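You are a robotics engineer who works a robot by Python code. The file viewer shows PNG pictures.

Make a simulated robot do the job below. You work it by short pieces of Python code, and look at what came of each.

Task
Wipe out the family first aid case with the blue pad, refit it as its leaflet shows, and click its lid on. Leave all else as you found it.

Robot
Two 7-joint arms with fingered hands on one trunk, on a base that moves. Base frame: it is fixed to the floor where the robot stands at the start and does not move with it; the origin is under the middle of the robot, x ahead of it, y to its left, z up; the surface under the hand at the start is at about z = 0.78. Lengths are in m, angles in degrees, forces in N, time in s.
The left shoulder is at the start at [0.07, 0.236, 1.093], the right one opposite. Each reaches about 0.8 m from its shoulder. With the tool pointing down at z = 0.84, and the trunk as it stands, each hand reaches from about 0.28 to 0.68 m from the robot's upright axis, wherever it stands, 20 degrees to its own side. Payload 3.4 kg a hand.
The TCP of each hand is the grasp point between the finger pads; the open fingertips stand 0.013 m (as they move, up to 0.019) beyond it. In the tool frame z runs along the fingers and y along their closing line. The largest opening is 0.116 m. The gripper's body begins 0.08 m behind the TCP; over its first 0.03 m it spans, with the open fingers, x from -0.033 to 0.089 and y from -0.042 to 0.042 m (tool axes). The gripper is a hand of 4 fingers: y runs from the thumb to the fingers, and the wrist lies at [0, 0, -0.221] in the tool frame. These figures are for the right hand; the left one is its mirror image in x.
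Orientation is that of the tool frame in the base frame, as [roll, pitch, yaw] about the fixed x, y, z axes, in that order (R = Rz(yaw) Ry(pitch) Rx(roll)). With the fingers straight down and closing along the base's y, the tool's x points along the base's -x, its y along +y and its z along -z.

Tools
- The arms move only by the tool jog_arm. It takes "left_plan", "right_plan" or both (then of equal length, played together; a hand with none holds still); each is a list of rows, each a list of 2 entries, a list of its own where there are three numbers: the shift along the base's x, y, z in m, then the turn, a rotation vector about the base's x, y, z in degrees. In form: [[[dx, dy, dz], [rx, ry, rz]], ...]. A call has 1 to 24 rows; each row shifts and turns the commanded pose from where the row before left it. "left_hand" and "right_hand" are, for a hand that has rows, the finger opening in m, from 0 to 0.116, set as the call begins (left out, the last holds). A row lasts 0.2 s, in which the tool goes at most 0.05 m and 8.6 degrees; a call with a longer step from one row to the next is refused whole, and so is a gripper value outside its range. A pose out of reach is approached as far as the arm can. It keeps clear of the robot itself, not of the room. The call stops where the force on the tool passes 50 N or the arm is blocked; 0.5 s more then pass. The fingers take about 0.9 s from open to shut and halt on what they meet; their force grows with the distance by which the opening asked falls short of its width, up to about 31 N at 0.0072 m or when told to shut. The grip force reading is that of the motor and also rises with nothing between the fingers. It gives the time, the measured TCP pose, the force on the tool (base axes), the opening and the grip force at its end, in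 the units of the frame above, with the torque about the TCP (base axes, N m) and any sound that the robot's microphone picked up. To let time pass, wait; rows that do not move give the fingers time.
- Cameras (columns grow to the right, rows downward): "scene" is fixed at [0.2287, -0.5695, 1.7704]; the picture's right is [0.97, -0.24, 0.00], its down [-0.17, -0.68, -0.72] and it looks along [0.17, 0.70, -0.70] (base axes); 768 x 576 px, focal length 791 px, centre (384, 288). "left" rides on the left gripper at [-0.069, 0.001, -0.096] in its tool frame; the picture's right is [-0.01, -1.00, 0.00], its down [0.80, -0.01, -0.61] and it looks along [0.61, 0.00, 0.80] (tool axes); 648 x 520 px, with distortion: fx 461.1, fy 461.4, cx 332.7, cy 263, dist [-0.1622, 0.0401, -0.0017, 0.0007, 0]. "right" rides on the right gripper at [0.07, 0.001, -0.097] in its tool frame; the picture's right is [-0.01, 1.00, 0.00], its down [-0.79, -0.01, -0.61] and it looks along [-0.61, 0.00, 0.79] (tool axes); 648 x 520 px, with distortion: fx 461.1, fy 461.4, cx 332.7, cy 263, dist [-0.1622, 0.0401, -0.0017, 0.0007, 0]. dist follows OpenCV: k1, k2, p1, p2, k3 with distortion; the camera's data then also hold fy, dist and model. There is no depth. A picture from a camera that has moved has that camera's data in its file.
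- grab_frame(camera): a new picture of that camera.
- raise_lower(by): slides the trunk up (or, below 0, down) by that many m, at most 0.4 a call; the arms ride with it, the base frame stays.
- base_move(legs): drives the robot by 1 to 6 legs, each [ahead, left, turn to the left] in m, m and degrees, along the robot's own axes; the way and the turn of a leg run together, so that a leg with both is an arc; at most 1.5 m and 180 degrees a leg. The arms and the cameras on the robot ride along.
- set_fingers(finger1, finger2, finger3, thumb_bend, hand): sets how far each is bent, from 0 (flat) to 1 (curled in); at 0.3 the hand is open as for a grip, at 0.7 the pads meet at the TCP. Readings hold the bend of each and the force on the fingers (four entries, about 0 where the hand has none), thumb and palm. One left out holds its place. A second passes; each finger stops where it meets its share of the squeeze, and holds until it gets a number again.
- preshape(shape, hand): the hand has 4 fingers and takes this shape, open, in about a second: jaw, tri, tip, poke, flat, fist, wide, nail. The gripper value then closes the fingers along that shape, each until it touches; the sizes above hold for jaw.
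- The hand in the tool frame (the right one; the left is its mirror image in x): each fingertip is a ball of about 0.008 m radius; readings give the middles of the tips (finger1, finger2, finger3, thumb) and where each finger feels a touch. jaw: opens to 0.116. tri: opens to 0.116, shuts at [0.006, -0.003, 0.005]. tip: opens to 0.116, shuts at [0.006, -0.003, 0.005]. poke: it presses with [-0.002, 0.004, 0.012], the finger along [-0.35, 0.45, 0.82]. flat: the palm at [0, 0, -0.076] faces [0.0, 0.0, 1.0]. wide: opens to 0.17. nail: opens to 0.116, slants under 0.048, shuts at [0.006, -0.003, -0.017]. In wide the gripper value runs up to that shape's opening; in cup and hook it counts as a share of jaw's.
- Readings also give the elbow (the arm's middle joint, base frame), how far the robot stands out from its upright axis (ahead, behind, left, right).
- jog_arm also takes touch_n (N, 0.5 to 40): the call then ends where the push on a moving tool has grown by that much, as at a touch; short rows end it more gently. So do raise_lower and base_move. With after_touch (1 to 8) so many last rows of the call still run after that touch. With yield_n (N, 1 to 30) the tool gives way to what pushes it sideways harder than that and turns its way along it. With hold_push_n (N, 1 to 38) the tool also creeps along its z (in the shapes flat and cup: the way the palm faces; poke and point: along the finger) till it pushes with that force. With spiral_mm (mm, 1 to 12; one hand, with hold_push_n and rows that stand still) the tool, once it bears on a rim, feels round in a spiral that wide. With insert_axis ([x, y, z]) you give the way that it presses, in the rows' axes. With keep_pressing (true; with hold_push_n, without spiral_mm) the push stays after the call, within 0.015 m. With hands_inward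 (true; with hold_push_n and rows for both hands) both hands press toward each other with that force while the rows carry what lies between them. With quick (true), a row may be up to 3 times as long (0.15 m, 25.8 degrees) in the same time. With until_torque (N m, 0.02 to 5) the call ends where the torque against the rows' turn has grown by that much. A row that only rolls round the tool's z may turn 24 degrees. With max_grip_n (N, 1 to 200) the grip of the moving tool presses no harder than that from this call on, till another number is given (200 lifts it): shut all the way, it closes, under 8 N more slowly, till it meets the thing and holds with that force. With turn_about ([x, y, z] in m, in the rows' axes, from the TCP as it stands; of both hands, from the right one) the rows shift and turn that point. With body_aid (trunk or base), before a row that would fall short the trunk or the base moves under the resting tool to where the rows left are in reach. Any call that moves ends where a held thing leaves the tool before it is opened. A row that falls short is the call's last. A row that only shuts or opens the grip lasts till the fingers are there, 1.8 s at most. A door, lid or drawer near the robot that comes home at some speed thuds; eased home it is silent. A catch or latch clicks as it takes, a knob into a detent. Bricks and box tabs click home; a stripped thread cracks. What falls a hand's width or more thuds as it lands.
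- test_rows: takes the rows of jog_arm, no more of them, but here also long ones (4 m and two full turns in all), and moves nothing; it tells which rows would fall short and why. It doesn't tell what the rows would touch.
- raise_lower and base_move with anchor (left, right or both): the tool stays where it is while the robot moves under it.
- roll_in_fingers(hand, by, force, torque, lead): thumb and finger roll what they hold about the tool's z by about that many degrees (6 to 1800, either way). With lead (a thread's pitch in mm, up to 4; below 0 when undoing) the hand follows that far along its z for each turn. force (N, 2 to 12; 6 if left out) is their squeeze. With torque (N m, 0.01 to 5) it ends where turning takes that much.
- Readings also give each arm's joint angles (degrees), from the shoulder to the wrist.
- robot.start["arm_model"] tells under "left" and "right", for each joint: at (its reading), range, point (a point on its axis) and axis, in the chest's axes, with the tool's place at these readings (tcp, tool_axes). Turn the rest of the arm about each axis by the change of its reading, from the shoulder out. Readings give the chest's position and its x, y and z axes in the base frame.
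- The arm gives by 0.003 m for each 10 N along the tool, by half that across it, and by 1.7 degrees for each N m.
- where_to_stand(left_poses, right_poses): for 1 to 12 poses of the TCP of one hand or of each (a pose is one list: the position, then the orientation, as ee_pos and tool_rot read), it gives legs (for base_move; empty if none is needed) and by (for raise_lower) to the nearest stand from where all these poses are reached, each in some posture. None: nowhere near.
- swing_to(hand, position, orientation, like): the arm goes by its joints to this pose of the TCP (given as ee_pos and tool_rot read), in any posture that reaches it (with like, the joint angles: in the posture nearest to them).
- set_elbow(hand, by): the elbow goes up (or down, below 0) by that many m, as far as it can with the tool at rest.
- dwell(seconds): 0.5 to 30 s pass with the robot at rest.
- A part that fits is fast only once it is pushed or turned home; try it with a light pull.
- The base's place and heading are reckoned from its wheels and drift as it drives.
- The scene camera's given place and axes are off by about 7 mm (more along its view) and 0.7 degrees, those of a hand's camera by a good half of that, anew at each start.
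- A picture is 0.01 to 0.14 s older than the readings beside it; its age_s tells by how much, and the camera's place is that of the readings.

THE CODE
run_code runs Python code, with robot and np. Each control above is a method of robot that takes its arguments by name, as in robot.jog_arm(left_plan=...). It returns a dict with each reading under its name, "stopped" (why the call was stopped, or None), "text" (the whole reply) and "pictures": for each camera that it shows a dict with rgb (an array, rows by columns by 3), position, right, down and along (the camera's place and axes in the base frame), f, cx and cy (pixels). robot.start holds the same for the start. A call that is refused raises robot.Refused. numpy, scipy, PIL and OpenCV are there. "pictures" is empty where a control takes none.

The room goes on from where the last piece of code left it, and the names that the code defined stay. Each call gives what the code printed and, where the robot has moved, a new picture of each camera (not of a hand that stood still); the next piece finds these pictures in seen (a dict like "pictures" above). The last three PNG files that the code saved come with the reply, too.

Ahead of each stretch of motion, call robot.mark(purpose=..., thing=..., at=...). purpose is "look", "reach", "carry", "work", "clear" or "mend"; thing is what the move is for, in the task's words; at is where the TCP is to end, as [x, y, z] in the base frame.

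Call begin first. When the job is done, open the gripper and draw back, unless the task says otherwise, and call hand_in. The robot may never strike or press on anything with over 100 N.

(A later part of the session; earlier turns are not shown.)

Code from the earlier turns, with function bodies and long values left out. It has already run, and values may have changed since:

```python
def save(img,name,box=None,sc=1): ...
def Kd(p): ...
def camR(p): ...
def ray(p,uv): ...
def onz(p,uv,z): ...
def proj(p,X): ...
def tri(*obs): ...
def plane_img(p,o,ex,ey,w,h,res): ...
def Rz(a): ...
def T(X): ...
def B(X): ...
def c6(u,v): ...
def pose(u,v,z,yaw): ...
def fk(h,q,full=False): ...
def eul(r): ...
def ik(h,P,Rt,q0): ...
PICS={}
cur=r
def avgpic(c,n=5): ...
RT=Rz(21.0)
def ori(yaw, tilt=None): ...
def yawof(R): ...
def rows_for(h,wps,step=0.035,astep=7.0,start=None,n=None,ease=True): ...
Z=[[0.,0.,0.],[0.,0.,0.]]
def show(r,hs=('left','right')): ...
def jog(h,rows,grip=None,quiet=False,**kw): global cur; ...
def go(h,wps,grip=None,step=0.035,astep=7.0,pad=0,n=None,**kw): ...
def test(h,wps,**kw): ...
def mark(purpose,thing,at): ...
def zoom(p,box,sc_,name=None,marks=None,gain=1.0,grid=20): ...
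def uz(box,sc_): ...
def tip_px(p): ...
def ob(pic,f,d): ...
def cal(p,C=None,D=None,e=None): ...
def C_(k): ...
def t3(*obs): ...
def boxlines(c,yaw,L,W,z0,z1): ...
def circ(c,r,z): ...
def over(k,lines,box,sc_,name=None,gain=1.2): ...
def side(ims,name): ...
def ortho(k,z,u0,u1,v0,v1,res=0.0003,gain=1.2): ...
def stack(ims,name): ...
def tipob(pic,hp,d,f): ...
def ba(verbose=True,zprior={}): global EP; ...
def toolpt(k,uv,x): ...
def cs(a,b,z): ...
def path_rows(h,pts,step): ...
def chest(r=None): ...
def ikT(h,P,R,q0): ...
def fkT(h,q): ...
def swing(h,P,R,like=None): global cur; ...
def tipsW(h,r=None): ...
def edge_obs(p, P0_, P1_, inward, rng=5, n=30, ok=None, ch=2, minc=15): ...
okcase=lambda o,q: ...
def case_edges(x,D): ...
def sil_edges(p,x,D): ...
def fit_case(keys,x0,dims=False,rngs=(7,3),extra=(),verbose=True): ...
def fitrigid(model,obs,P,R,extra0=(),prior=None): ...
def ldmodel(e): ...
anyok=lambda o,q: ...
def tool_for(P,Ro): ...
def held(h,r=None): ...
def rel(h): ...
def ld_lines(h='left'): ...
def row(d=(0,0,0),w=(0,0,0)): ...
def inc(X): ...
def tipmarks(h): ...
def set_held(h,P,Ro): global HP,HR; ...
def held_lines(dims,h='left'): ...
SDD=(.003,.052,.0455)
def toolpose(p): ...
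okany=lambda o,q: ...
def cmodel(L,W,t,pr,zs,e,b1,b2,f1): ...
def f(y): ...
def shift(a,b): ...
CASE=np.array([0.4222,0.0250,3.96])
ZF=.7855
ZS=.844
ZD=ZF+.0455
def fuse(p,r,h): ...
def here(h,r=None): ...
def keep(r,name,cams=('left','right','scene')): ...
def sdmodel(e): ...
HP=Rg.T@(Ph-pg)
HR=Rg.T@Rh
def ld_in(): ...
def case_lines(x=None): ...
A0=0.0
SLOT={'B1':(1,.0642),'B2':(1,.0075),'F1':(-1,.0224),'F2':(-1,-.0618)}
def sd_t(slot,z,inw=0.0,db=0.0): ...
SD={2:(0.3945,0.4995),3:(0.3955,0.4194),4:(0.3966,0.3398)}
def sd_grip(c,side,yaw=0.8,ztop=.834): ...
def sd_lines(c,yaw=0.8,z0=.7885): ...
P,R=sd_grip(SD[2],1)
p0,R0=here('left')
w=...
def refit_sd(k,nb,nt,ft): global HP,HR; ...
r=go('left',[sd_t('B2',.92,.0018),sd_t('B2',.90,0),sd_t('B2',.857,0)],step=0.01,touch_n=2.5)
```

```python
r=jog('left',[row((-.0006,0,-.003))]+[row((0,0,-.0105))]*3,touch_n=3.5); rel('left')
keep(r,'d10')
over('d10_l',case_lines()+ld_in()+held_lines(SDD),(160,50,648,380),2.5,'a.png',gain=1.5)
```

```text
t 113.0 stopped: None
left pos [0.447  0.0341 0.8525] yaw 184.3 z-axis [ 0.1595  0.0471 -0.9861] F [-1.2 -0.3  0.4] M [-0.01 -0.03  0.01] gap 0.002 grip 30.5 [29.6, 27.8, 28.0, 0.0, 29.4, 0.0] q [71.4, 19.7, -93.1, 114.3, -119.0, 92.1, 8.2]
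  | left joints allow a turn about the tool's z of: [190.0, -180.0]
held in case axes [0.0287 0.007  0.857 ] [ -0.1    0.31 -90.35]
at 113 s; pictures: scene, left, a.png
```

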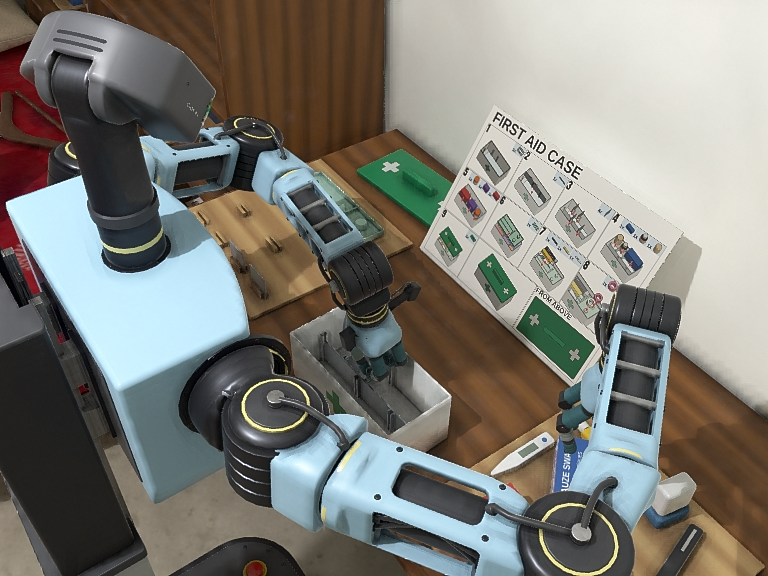

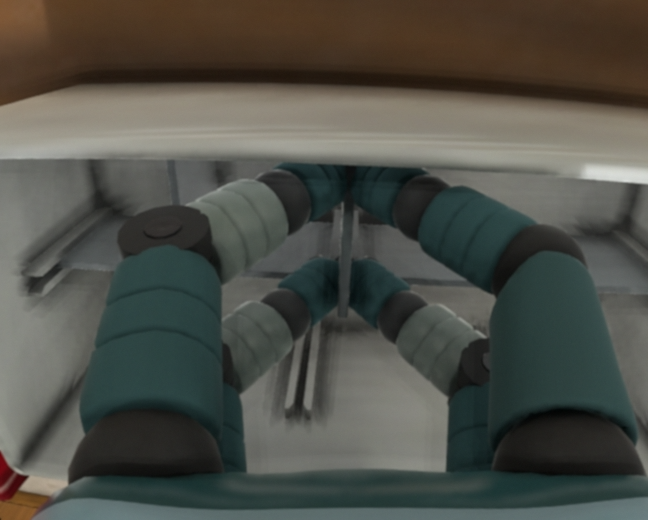

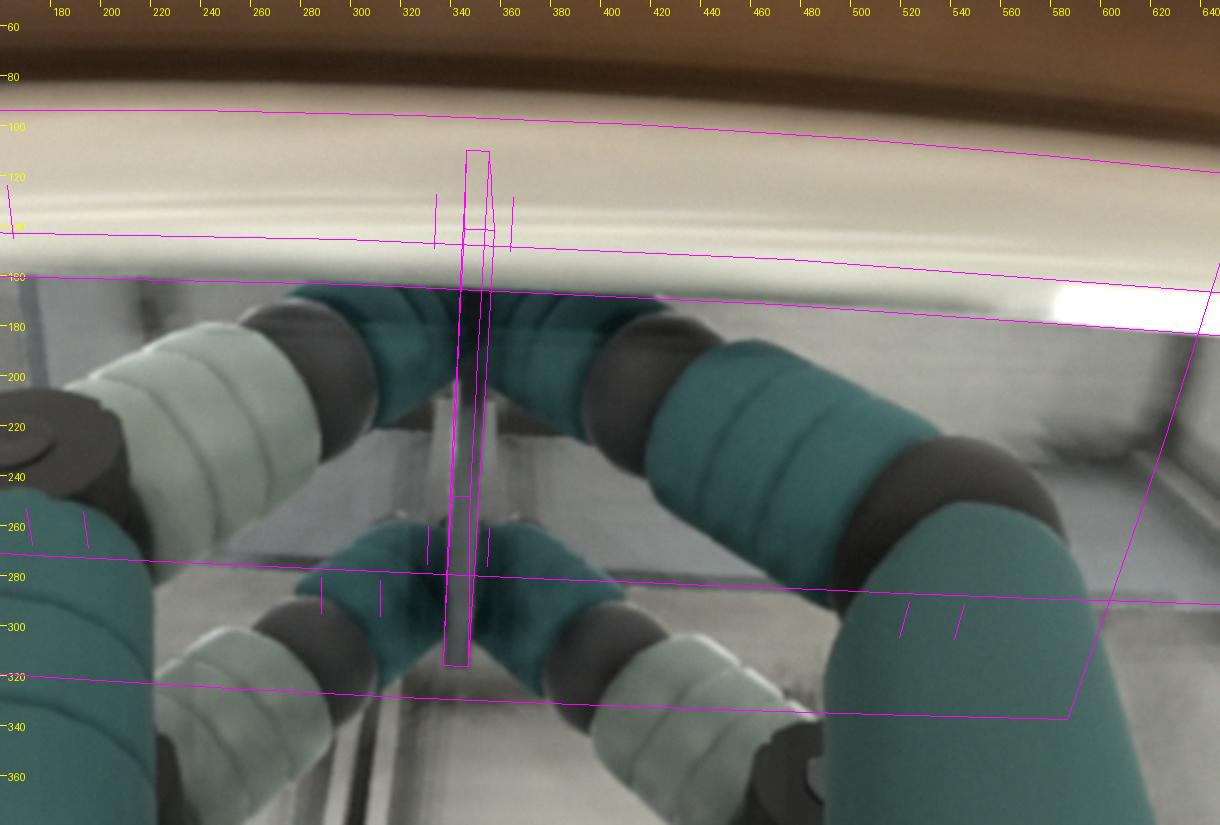

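```python
p0,R0=here('left')
mark('clear','short divider',p0+[-.003,0,.06])
r=jog('left',[Z,Z],grip=0.009,quiet=True)
P,R=sd_grip(SD[3],-1)
r=go('left',[(p0+[-.003,0,.05],R0),(p0+[-.005,.03,.075],Rz(8)@R0)],step=0.03,quiet=True)
mark('reach','short divider',P)
r=go('left',[((.425,.24,.935),ori(232)),((.40,.385,.895),Rz(-3)@R),(P+[0,0,.03],R)],grip=0.02,step=0.04,pad=1)
keep(r,'d11')
over('d11_l',sd_lines(SD[3])+sd_lines(SD[4])+tipmarks('left'),(200,0,500,400),3,'b.png',gain=1.3)
over('d11_s',[],(280,290,460,450),6,'c.png',gain=1.3)
```

```text
t 119.6 stopped: None
left pos [0.3953 0.4238 0.8596] yaw 271.1 z-axis [-0.0009 -0.1743 -0.9847] F [-0.1  0.7 -0.4] M [0.03 0.03 0.04] gap 0.0218 grip 0.0 [0.0, 0.0, 0.0, 0.1, 0.0, 0.0] q [61.9, 102.3, -83.6, 121.9, -86.1, 65.9, 16.6]
  | left joints allow a turn about the tool's z of: [180.0, -150.0]
at 120 s; pictures: scene, left, b.png, c.png
```

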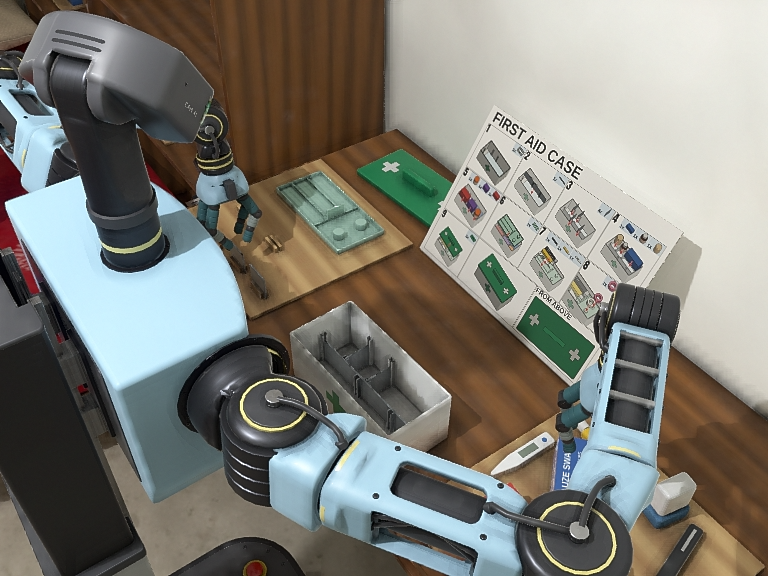

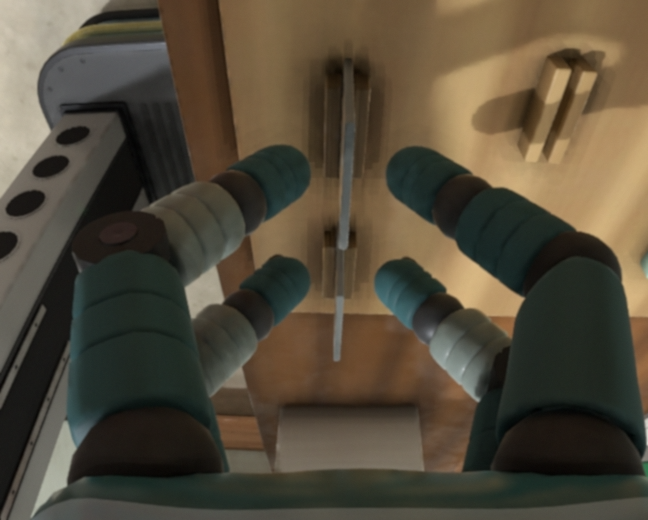

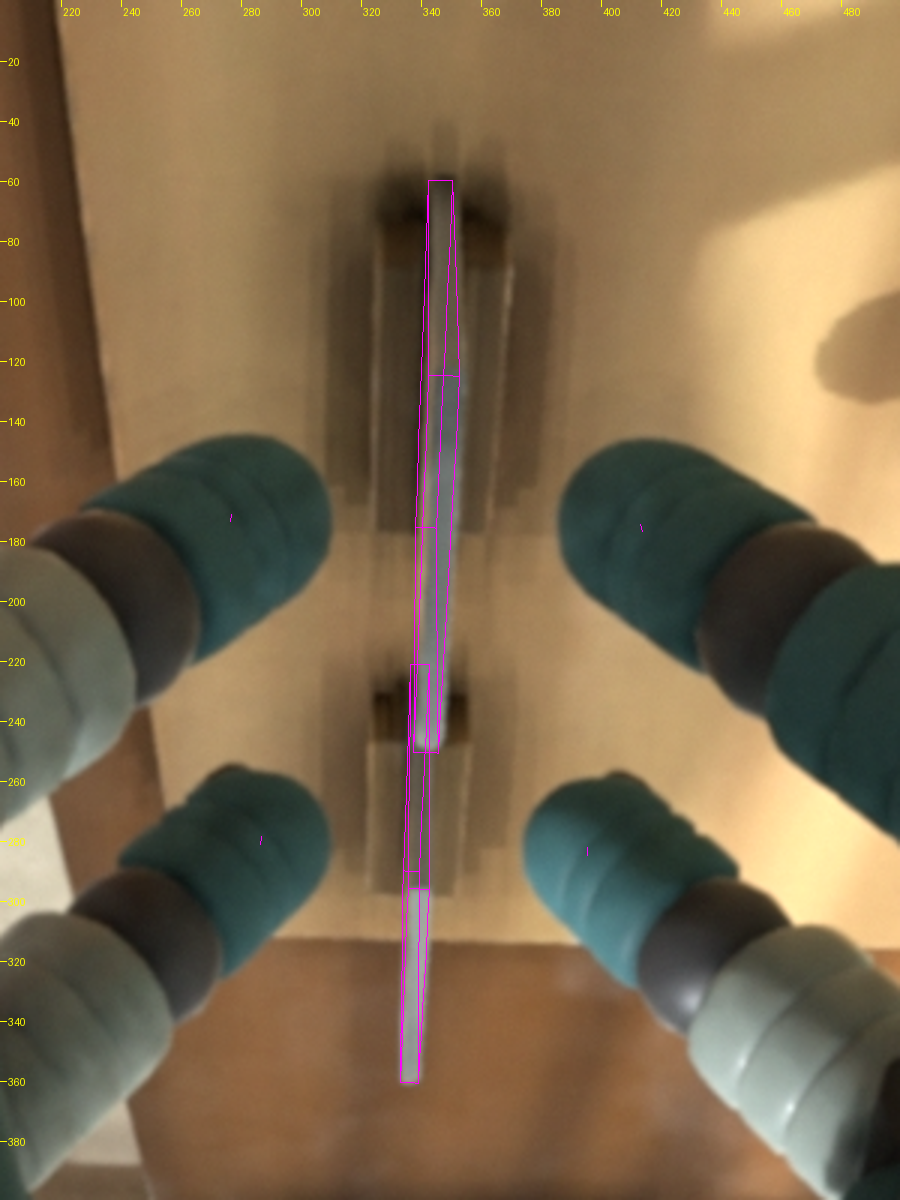

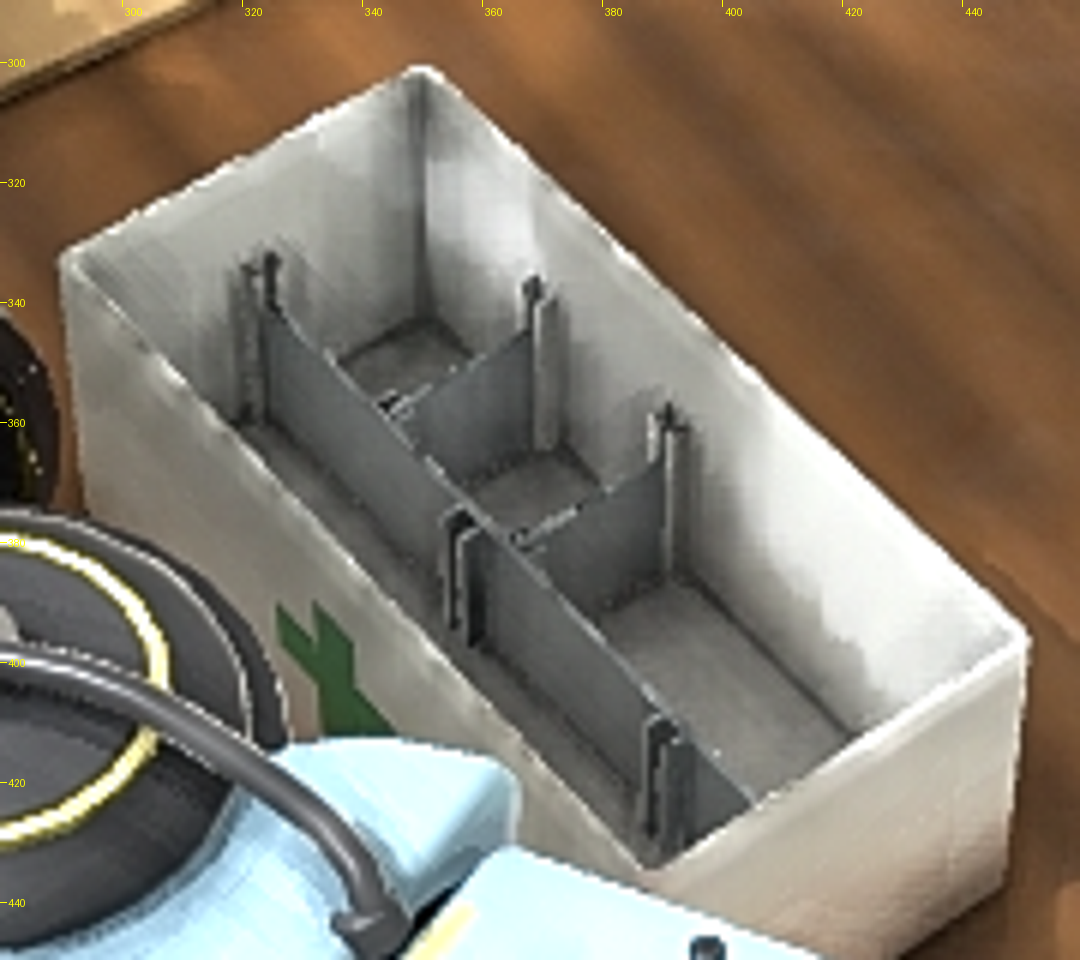

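```python
SD[3]=(0.3958,0.4196)
P,R=sd_grip(np.array(SD[3])-[.0005,0],-1)
r=go('left',[(P,R)],step=0.012,quiet=True)
r=jog('left',[Z],grip=0.0); print(r['left_fingertips'])
keep(r,'d12')
set_held('left',np.r_[SD[3],.834],Rz(0.8))
p0,R0=here('left')
w=[(p0+[0,0,.03],R0),tool_for((.402,.385,.91),Rz(-10)),tool_for((.41,.22,.95),Rz(-50)),tool_for(cs(-.024,.07,.95),Rz(-83)),sd_t('F1',.935,.0018)]
test('left',w+[sd_t('F1',.857)],step=.045,astep=8)
mark('carry','short divider',sd_t('F1',.857)[0])
if min(np.array(r['left_finger forces'])[[0,1,2,4]])>10:
    r=go('left',w,step=0.04,pad=2); rel('left')
    keep(r,'d13')
    over('d13_l',case_lines()+ld_in()+held_lines(SDD),(100,0,600,380),3.2,'b.png',gain=1.3)
    over('d13_l',[],(300,30,400,330),5,'a.png',gain=1.5)
```

```text
t 122.4 stopped: None
left pos [0.3974 0.4232 0.8295] yaw 270.6 z-axis [-0.0034 -0.1755 -0.9845] F [ 0.2 -0.2 -0.3] M [-0.04 -0.   -0.01] gap 0.0012 grip 31.3 [28.6, 27.0, 25.9, 0.1, 29.2, 0.0] q [59.2, 99.2, -86.0, 119.2, -88.5, 61.5, 16.4]
  | left joints allow a turn about the tool's z of: [180.0, -150.0]
[[-0.0191, 0.007, 0.0036], [0.0194, 0.0052, 0.0032], [0.0194, -0.006, 0.0024], [-0.0184, -0.0044, 0.0029]]
16 every row is in reach
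left fingertips at the last pose, as now bent (base frame): [[0.367, 0.197, 0.846], [0.334, 0.18, 0.852], [0.339, 0.169, 0.853], [0.372, 0.185, 0.847]]
t 127.1 stopped: None
left pos [0.3986 0.0425 0.9307] yaw 183.7 z-axis [-0.177  -0.0159 -0.9841] F [-0.7  0.3 -0.6] M [ 0.02 -0.01 -0.03] gap 0.0014 grip 31.0 [27.8, 27.1, 27.2, 0.0, 27.7, 0.0] q [75.2, 23.8, -81.5, 116.6, -91.0, 97.2, 4.5]
  | left joints allow a turn about the tool's z of: [170.0, -170.0]
held in case axes [-0.0259  0.0208  0.9351] [ -0.13  -0.54 -89.92]
at 127 s; pictures: scene, left, b.png, a.png
```

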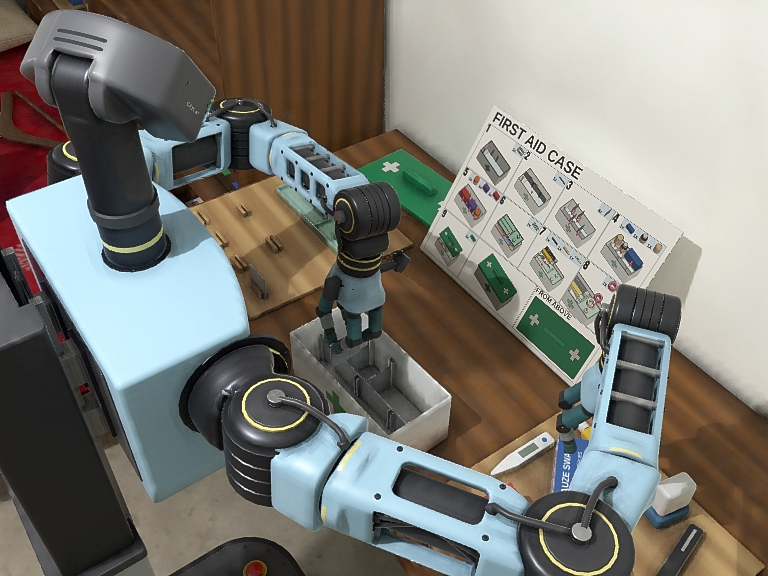

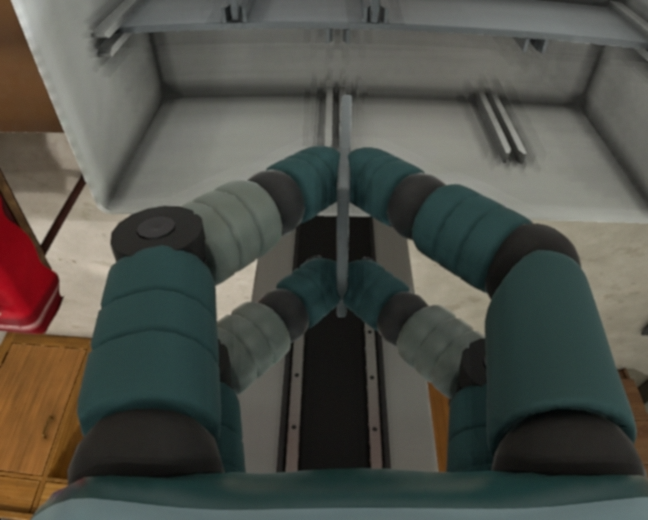

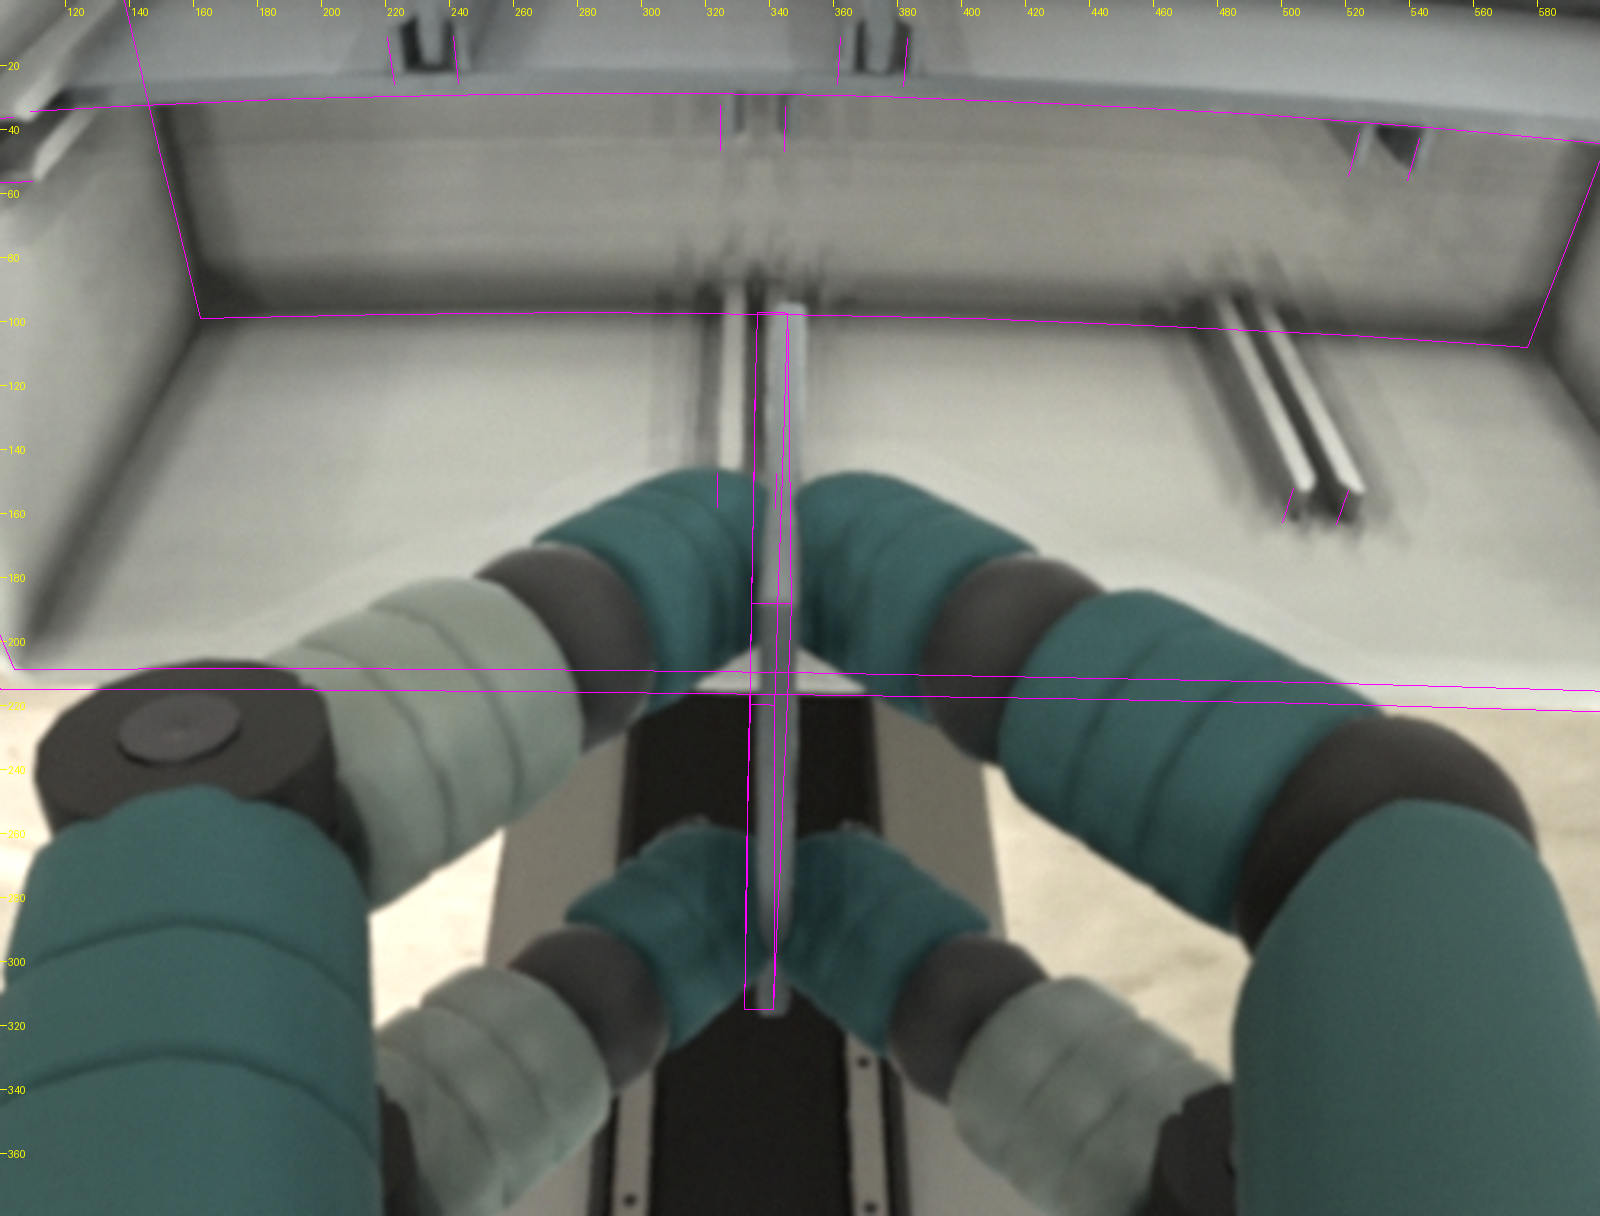

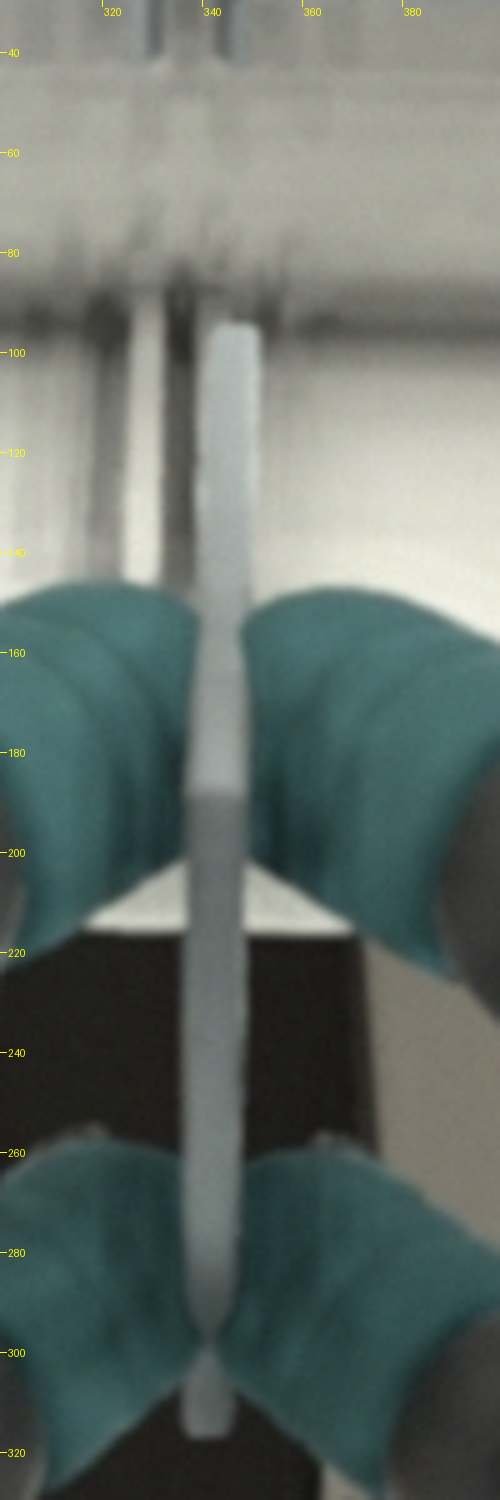

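```python
refit_sd('d13_l',(346.5,94),(342.5,187.5),(341,317))
Lc=C_('d13_l')
a=inc(onz(Lc,(337.8,35),ZD)); b=inc(onz(Lc,(335,92),ZF)); c=inc(onz(Lc,(330,25.5),ZD)); d=inc(onz(Lc,(340,216),.880)); print('ld slot',a,'wall slot',b,'ld top',c,'front outer',d, 'F2 wall',inc(onz(Lc,(514.5,157),ZS)),'F2 ld',inc(onz(Lc,(535.5,46),ZD)))
def sd_t(slot,z,inw=0.0,db=0.0,da=0.0):
    s_,b=SLOT[slot]; return tool_for(cs(A0+da+s_*(.0287-inw),b+db,z),Rz(CASE[2]-90))
db=(a[1]+b[1])/2-SLOT['F1'][1]; da=c[0]*0.7; print(db,da)
r=go('left',[sd_t('F1',.92,.0015,db,da),sd_t('F1',.90,0,db,da),sd_t('F1',.857,0,db,da)],step=0.01,touch_n=3.5); rel('left')
keep(r,'d14')
over('d14_l',case_lines()+ld_in()+held_lines(SDD),(160,0,560,380),3,'a.png',gain=1.5)
```

```text
res [('nb', [-0.0, 0.6]), ('nt', [0.0, -0.1]), ('ft', [-0.0, -0.5])] extra []
held in case axes [-0.0247  0.02    0.9365] [  0.24  -2.09 -88.94]
ld slot [-0.0024  0.0212  0.831 ] wall slot [-0.0517  0.0217  0.7855] ld top [0.0015 0.0245 0.831 ] front outer [-0.0587  0.0193  0.88  ] F2 wall [-0.0517 -0.0632  0.844 ] F2 ld [-0.0031 -0.0629  0.831 ]
-0.0009333204781083182 0.0010339577094634644
t 130.9 stopped: None
left pos [0.3947 0.0452 0.8506] yaw 183.0 z-axis [-0.1848  0.0275 -0.9824] F [0.8 0.  0.5] M [-0.04 -0.04  0.  ] gap 0.0015 grip 30.8 [28.2, 27.7, 28.8, 0.1, 28.1, 0.1] q [69.2, 22.7, -90.0, 112.2, -100.4, 91.6, 0.9]
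  | left joints allow a turn about the tool's z of: [170.0, -180.0]
held in case axes [-0.0284  0.0227  0.8565] [ -0.05   0.25 -90.12]
at 131 s; pictures: scene, left, a.png
```

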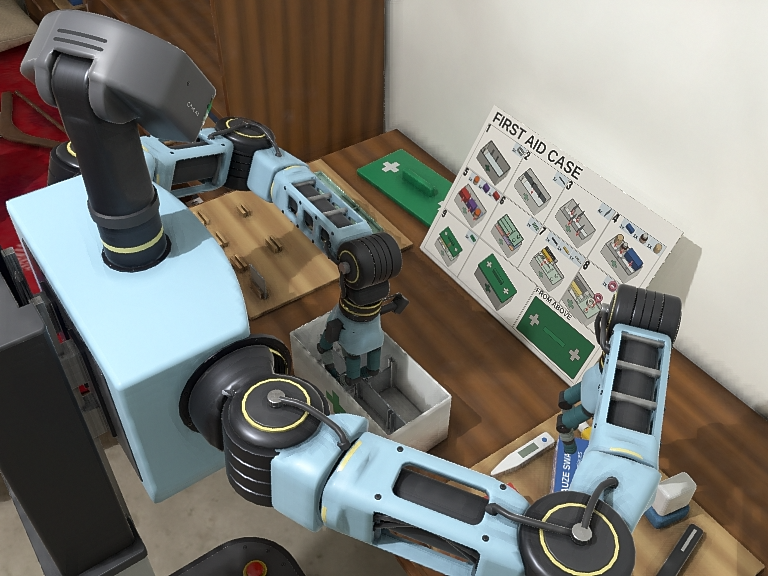

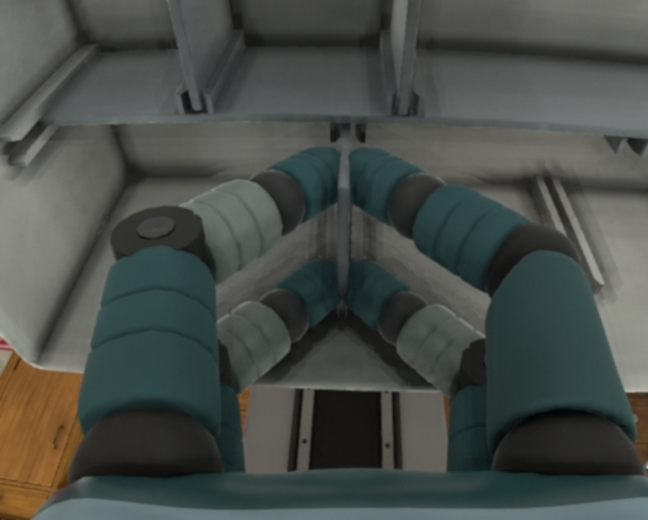

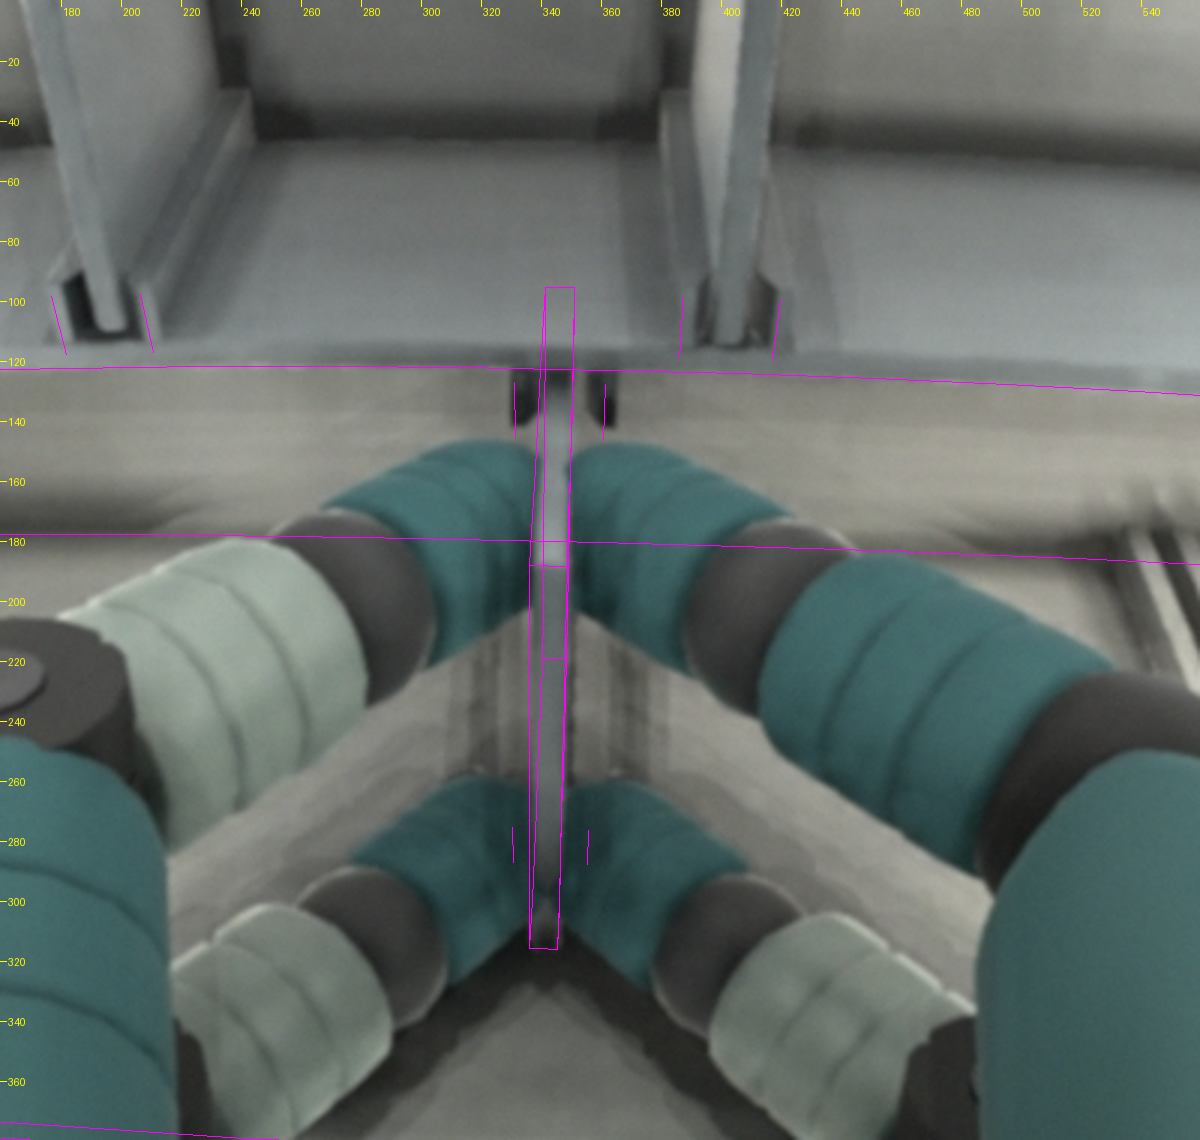

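```python
p0,R0=here('left')
mark('clear','short divider',p0+[.003,0,.06])
r=jog('left',[Z,Z],grip=0.009,quiet=True)
keep(r,'d15'); over('d15_l',[],(160,0,560,380),2,'a.png',gain=1.5)
SD[4]=(0.3967,0.3398)
P,R=sd_grip(np.array(SD[4])-[.0005,0],-1)
w=[((.405,.20,.935),ori(232,(-6,3,0))),((.398,.31,.895),Rz(-3)@R),(P+[0,0,.03],R)]
r=go('left',[(p0+[.003,0,.05],R0),(p0+[.005,.03,.075],Rz(8)@R0)],step=0.03,quiet=True)
test('left',w+[(P,R)])
mark('reach','short divider',P)
r=go('left',w,grip=0.02,step=0.04,pad=1)
keep(r,'d16')
over('d16_l',sd_lines(SD[4])+tipmarks('left'),(200,0,500,400),3,'b.png',gain=1.3)
over('d16_s',[],(280,290,460,450),6,'c.png',gain=1.3)
```

```text
14 every row is in reach
left fingertips at the last pose, as now bent (base frame): [[0.232, 0.476, 0.822], [0.246, 0.441, 0.829], [0.263, 0.448, 0.829], [0.249, 0.483, 0.823]]
t 137.0 stopped: None
left pos [0.3971 0.3436 0.8595] yaw 270.7 z-axis [-0.0002 -0.1713 -0.9852] F [ 1.   1.  -0.5] M [ 0.02 -0.02 -0.02] gap 0.0202 grip 0.1 [0.0, 0.0, 0.0, 0.0, 0.1, 0.0] q [57.5, 95.2, -79.2, 131.6, -94.2, 66.3, 34.8]
  | left joints allow a turn about the tool's z of: [200.0, -130.0]
at 137 s; pictures: scene, left, a.png, b.png, c.png
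```

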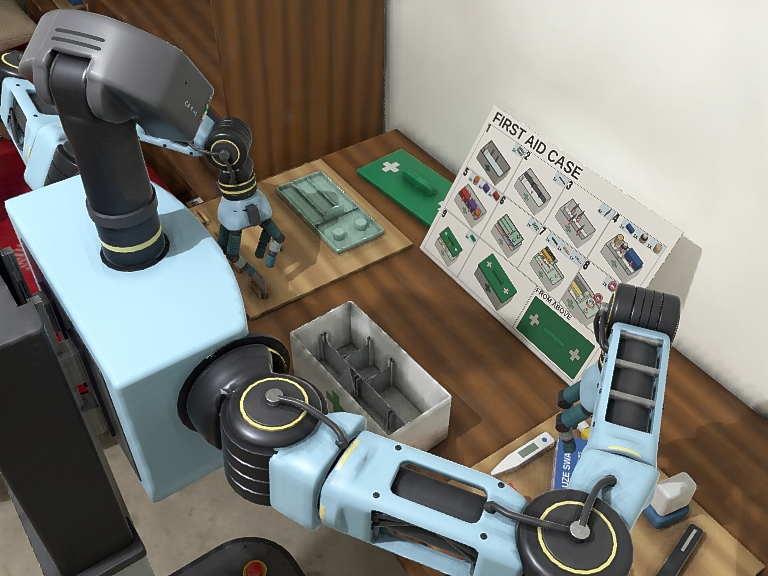

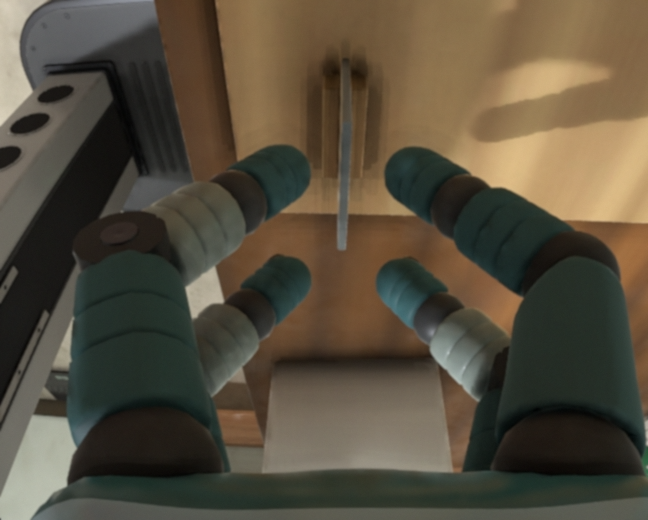

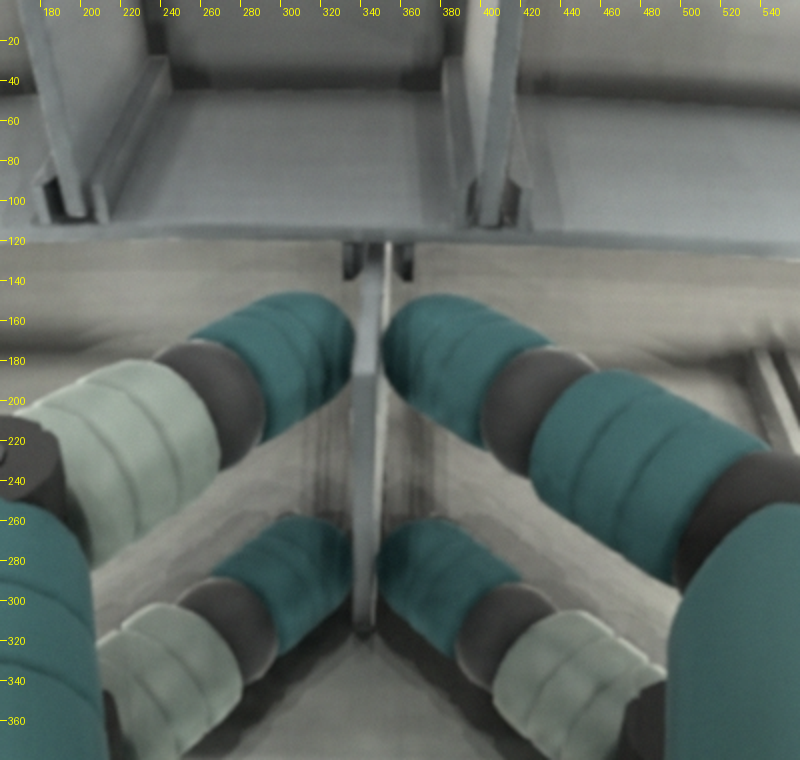

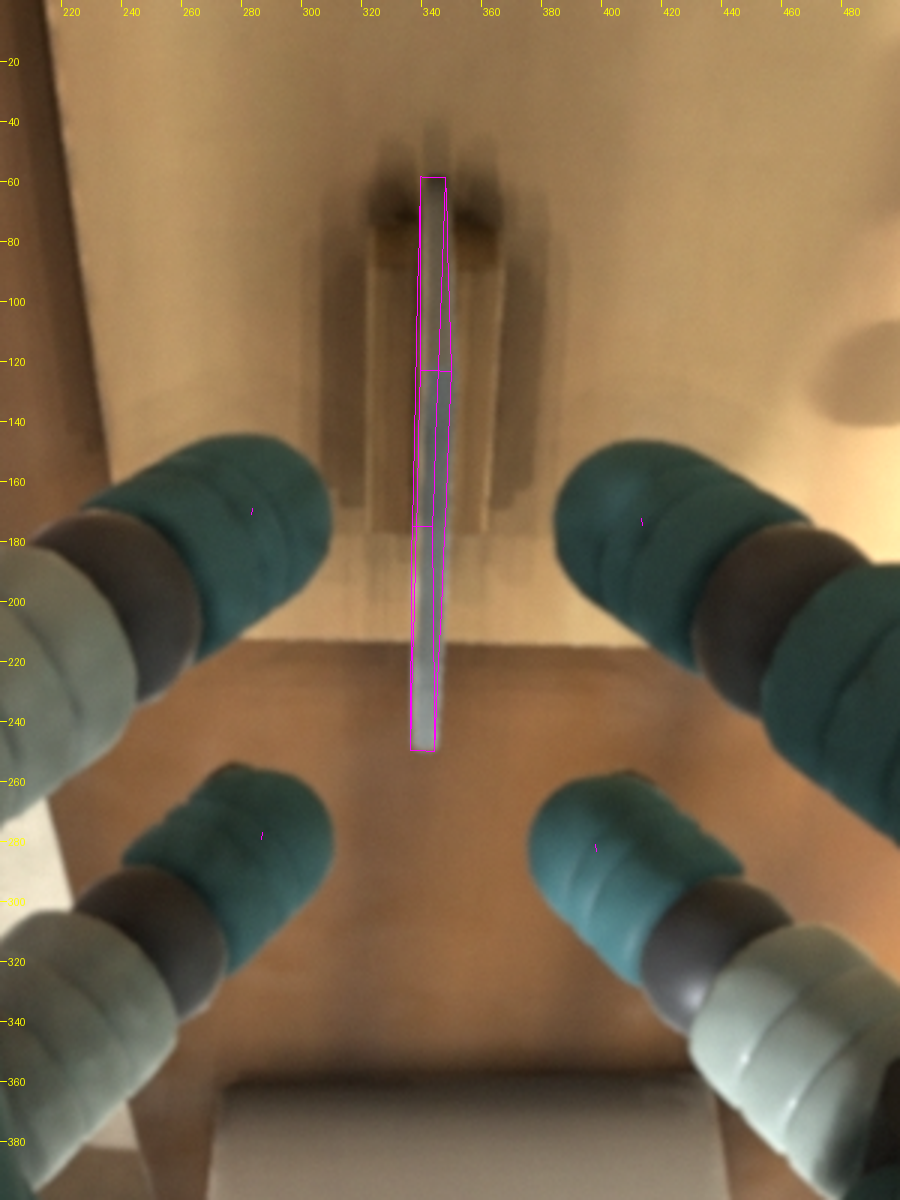

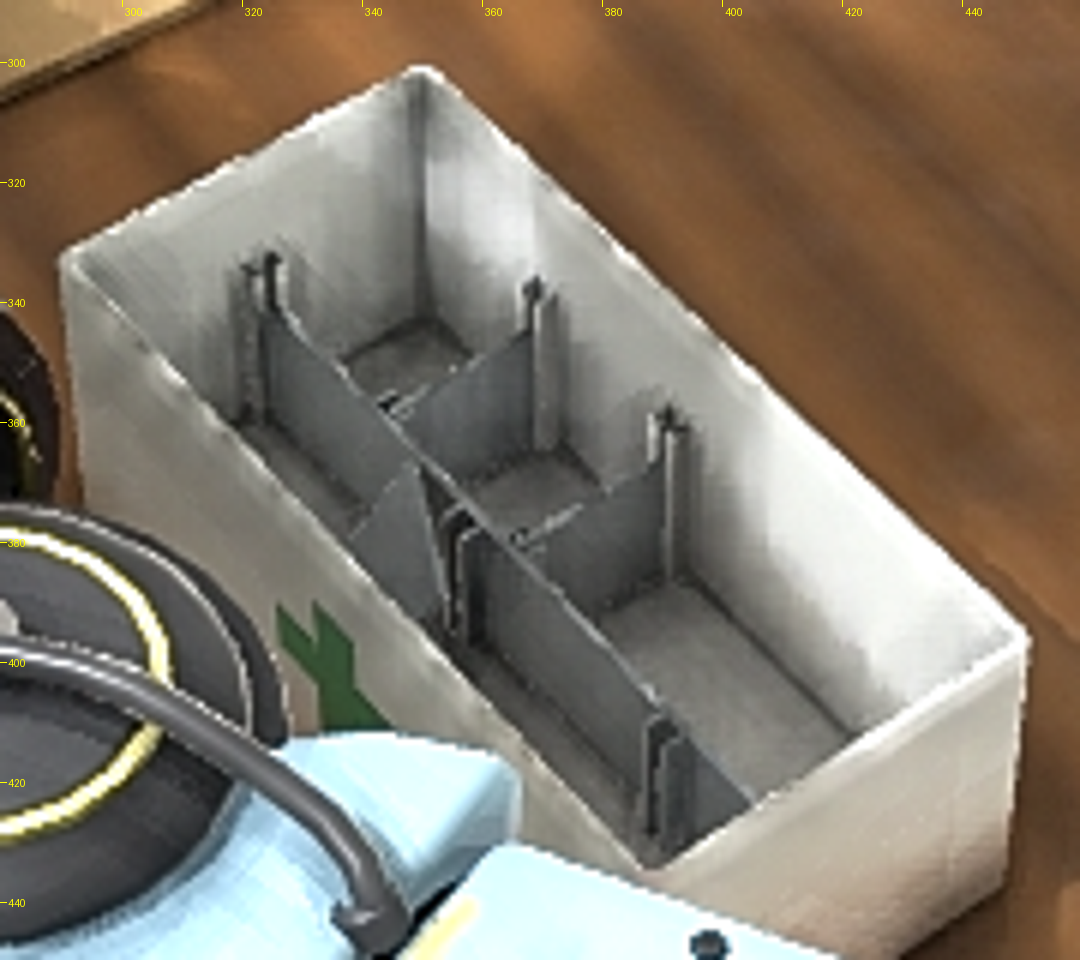

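```python
PICS['d16_s']['rgb']=avgpic('scene',6)
def plate(P,R): return [P+l@R.T for l in boxlines(np.zeros(3),0,.003,.0525,-.0455,0)]
side([over('d16_s',[],(325,350,375,410),14,gain=1.6),over('d16_s',plate(cs(-.0287,.0224,ZD),Rz(CASE[2]-90)),(325,350,375,410),14,gain=1.6)],'a.png')
S=C_('d16_s'); zq=uz((280,290),6)
for b in (.0224,.028,.035): 
    for xy in [(417,468),(350,540),(450,630)]:
        v=ray(S,zq(*xy))[0]@Rz(CASE[2]); o=inc(S['position']); print(b,xy,o+v*(b-o[1])/v[1])
print(cur['left_fingertips'],PICS['d15_l']['tips'])
```

```text
0.0224 (417, 468) [-0.0176  0.0224  0.8608]
0.0224 (350, 540) [-0.0388  0.0224  0.8481]
0.0224 (450, 630) [-0.0086  0.0224  0.789 ]
0.028 (417, 468) [-0.0137  0.028   0.8528]
0.028 (350, 540) [-0.035  0.028  0.84 ]
0.028 (450, 630) [-0.0047  0.028   0.7803]
0.035 (417, 468) [-0.0089  0.035   0.8428]
0.035 (350, 540) [-0.0304  0.035   0.8298]
0.035 (450, 630) [0.0003 0.035  0.7695]
[[-0.0189, 0.017, 0.0052], [0.0187, 0.0177, 0.0051], [0.0193, -0.0177, 0.0047], [-0.0193, -0.0178, 0.0038]] [[-0.0193  0.0101  0.004 ]
 [ 0.0182  0.0107  0.0036]
 [ 0.0188 -0.0085  0.0046]
 [-0.0188 -0.0092  0.0029]]
at 137 s; pictures: a.png
```

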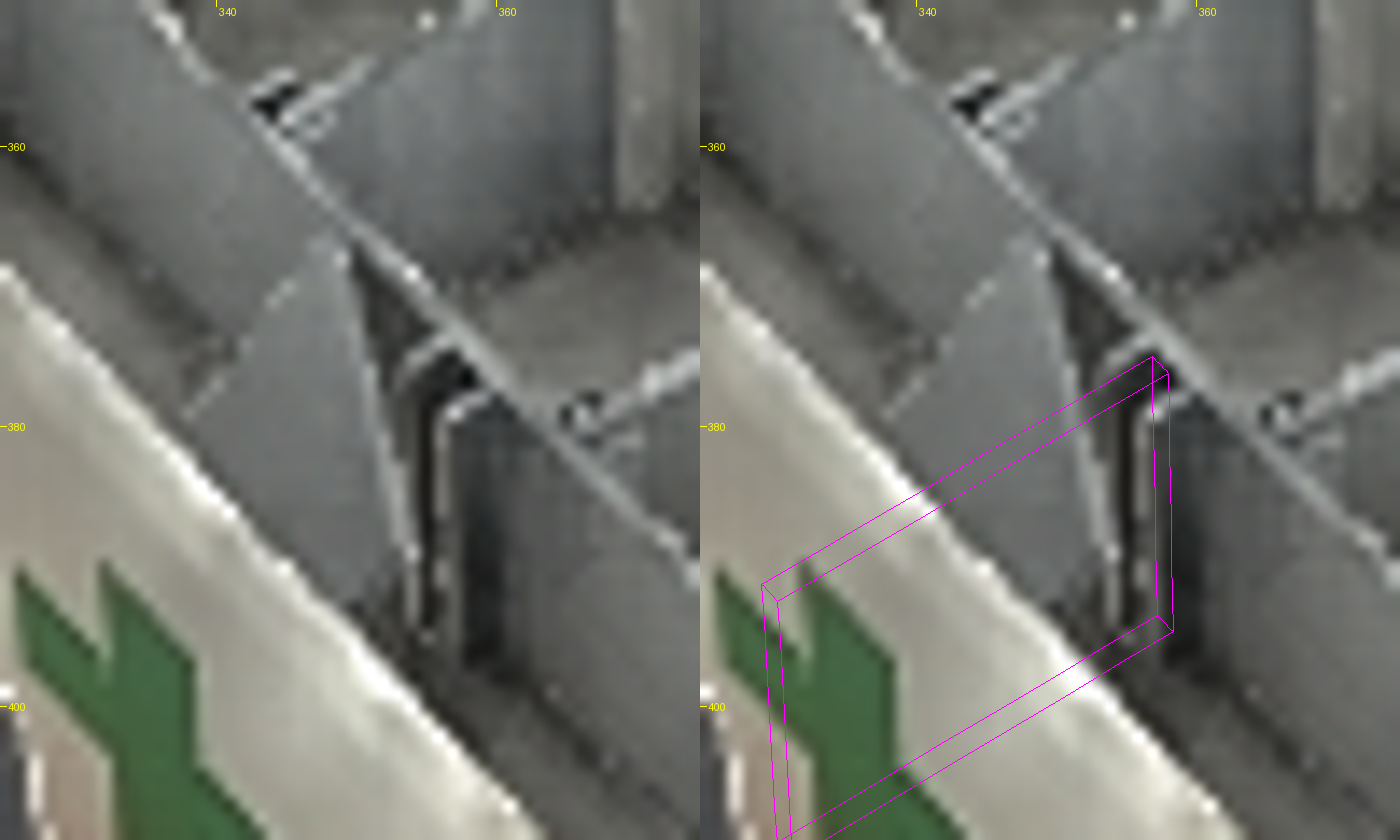

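```python
SD[4]=(0.3970,0.3396)
P,R=sd_grip(np.array(SD[4])-[.0005,0],-1)
r=go('left',[(P,R)],step=0.012,quiet=True)
r=jog('left',[Z],grip=0.0); print(r['left_fingertips'])
keep(r,'d17')
set_held('left',np.r_[SD[4],.834],Rz(0.8))
p0,R0=here('left')
w1=[(p0+[0,0,.03],R0),tool_for((.402,.31,.915),Rz(-12)),tool_for((.405,.17,.955),Rz(-55)),tool_for(cs(-.022,.02,.955),Rz(-86))]
w2=[tool_for(cs(-.026,-.04,.95),Rz(-86)),sd_t('F2',.935,.0018)]
test('left',w1+w2+[sd_t('F2',.857)],step=.045,astep=8)
mark('carry','short divider',sd_t('F2',.857)[0])
if min(np.array(r['left_finger forces'])[[0,1,2,4]])>10:
    r=go('left',w1+w2,step=0.04,pad=2); rel('left')
    keep(r,'d18')
    over('d18_l',case_lines()+ld_in()+held_lines(SDD),(50,0,550,380),3.2,'b.png',gain=1.3)
    over('d18_l',[],(300,30,400,330),5,'a.png',gain=1.5)
```

```text
t 139.7 stopped: None
left pos [0.3963 0.3427 0.8295] yaw 270.7 z-axis [-0.0002 -0.1702 -0.9854] F [-0.7  0.3 -0.4] M [-0.03  0.04 -0.02] gap 0.0015 grip 30.5 [30.4, 28.0, 28.3, 0.1, 29.3, 0.1] q [54.4, 92.5, -81.6, 129.0, -98.1, 62.4, 35.4]
  | left joints allow a turn about the tool's z of: [200.0, -130.0]
[[-0.0191, 0.0058, 0.0039], [0.0196, 0.0057, 0.0034], [0.0192, -0.0063, 0.0037], [-0.019, -0.0058, 0.0032]]
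17 every row is in reach
left fingertips at the last pose, as now bent (base frame): [[0.403, 0.122, 0.845], [0.369, 0.106, 0.852], [0.374, 0.095, 0.852], [0.408, 0.111, 0.846]]
t 144.8 stopped: None
left pos [ 0.4045 -0.0379  0.9312] yaw 184.4 z-axis [-0.1746 -0.0119 -0.9846] F [-0.3  1.  -0.8] M [-0.03  0.    0.02] gap 0.0016 grip 31.2 [28.8, 28.3, 28.3, 0.0, 28.8, 0.0] q [77.5, 7.0, -83.4, 101.4, -91.3, 96.1, 6.9]
  | left joints allow a turn about the tool's z of: [170.0, -170.0]
held in case axes [-0.0251 -0.0622  0.9357] [ -0.28  -0.05 -89.51]
at 145 s; pictures: scene, left, b.png, a.png
```

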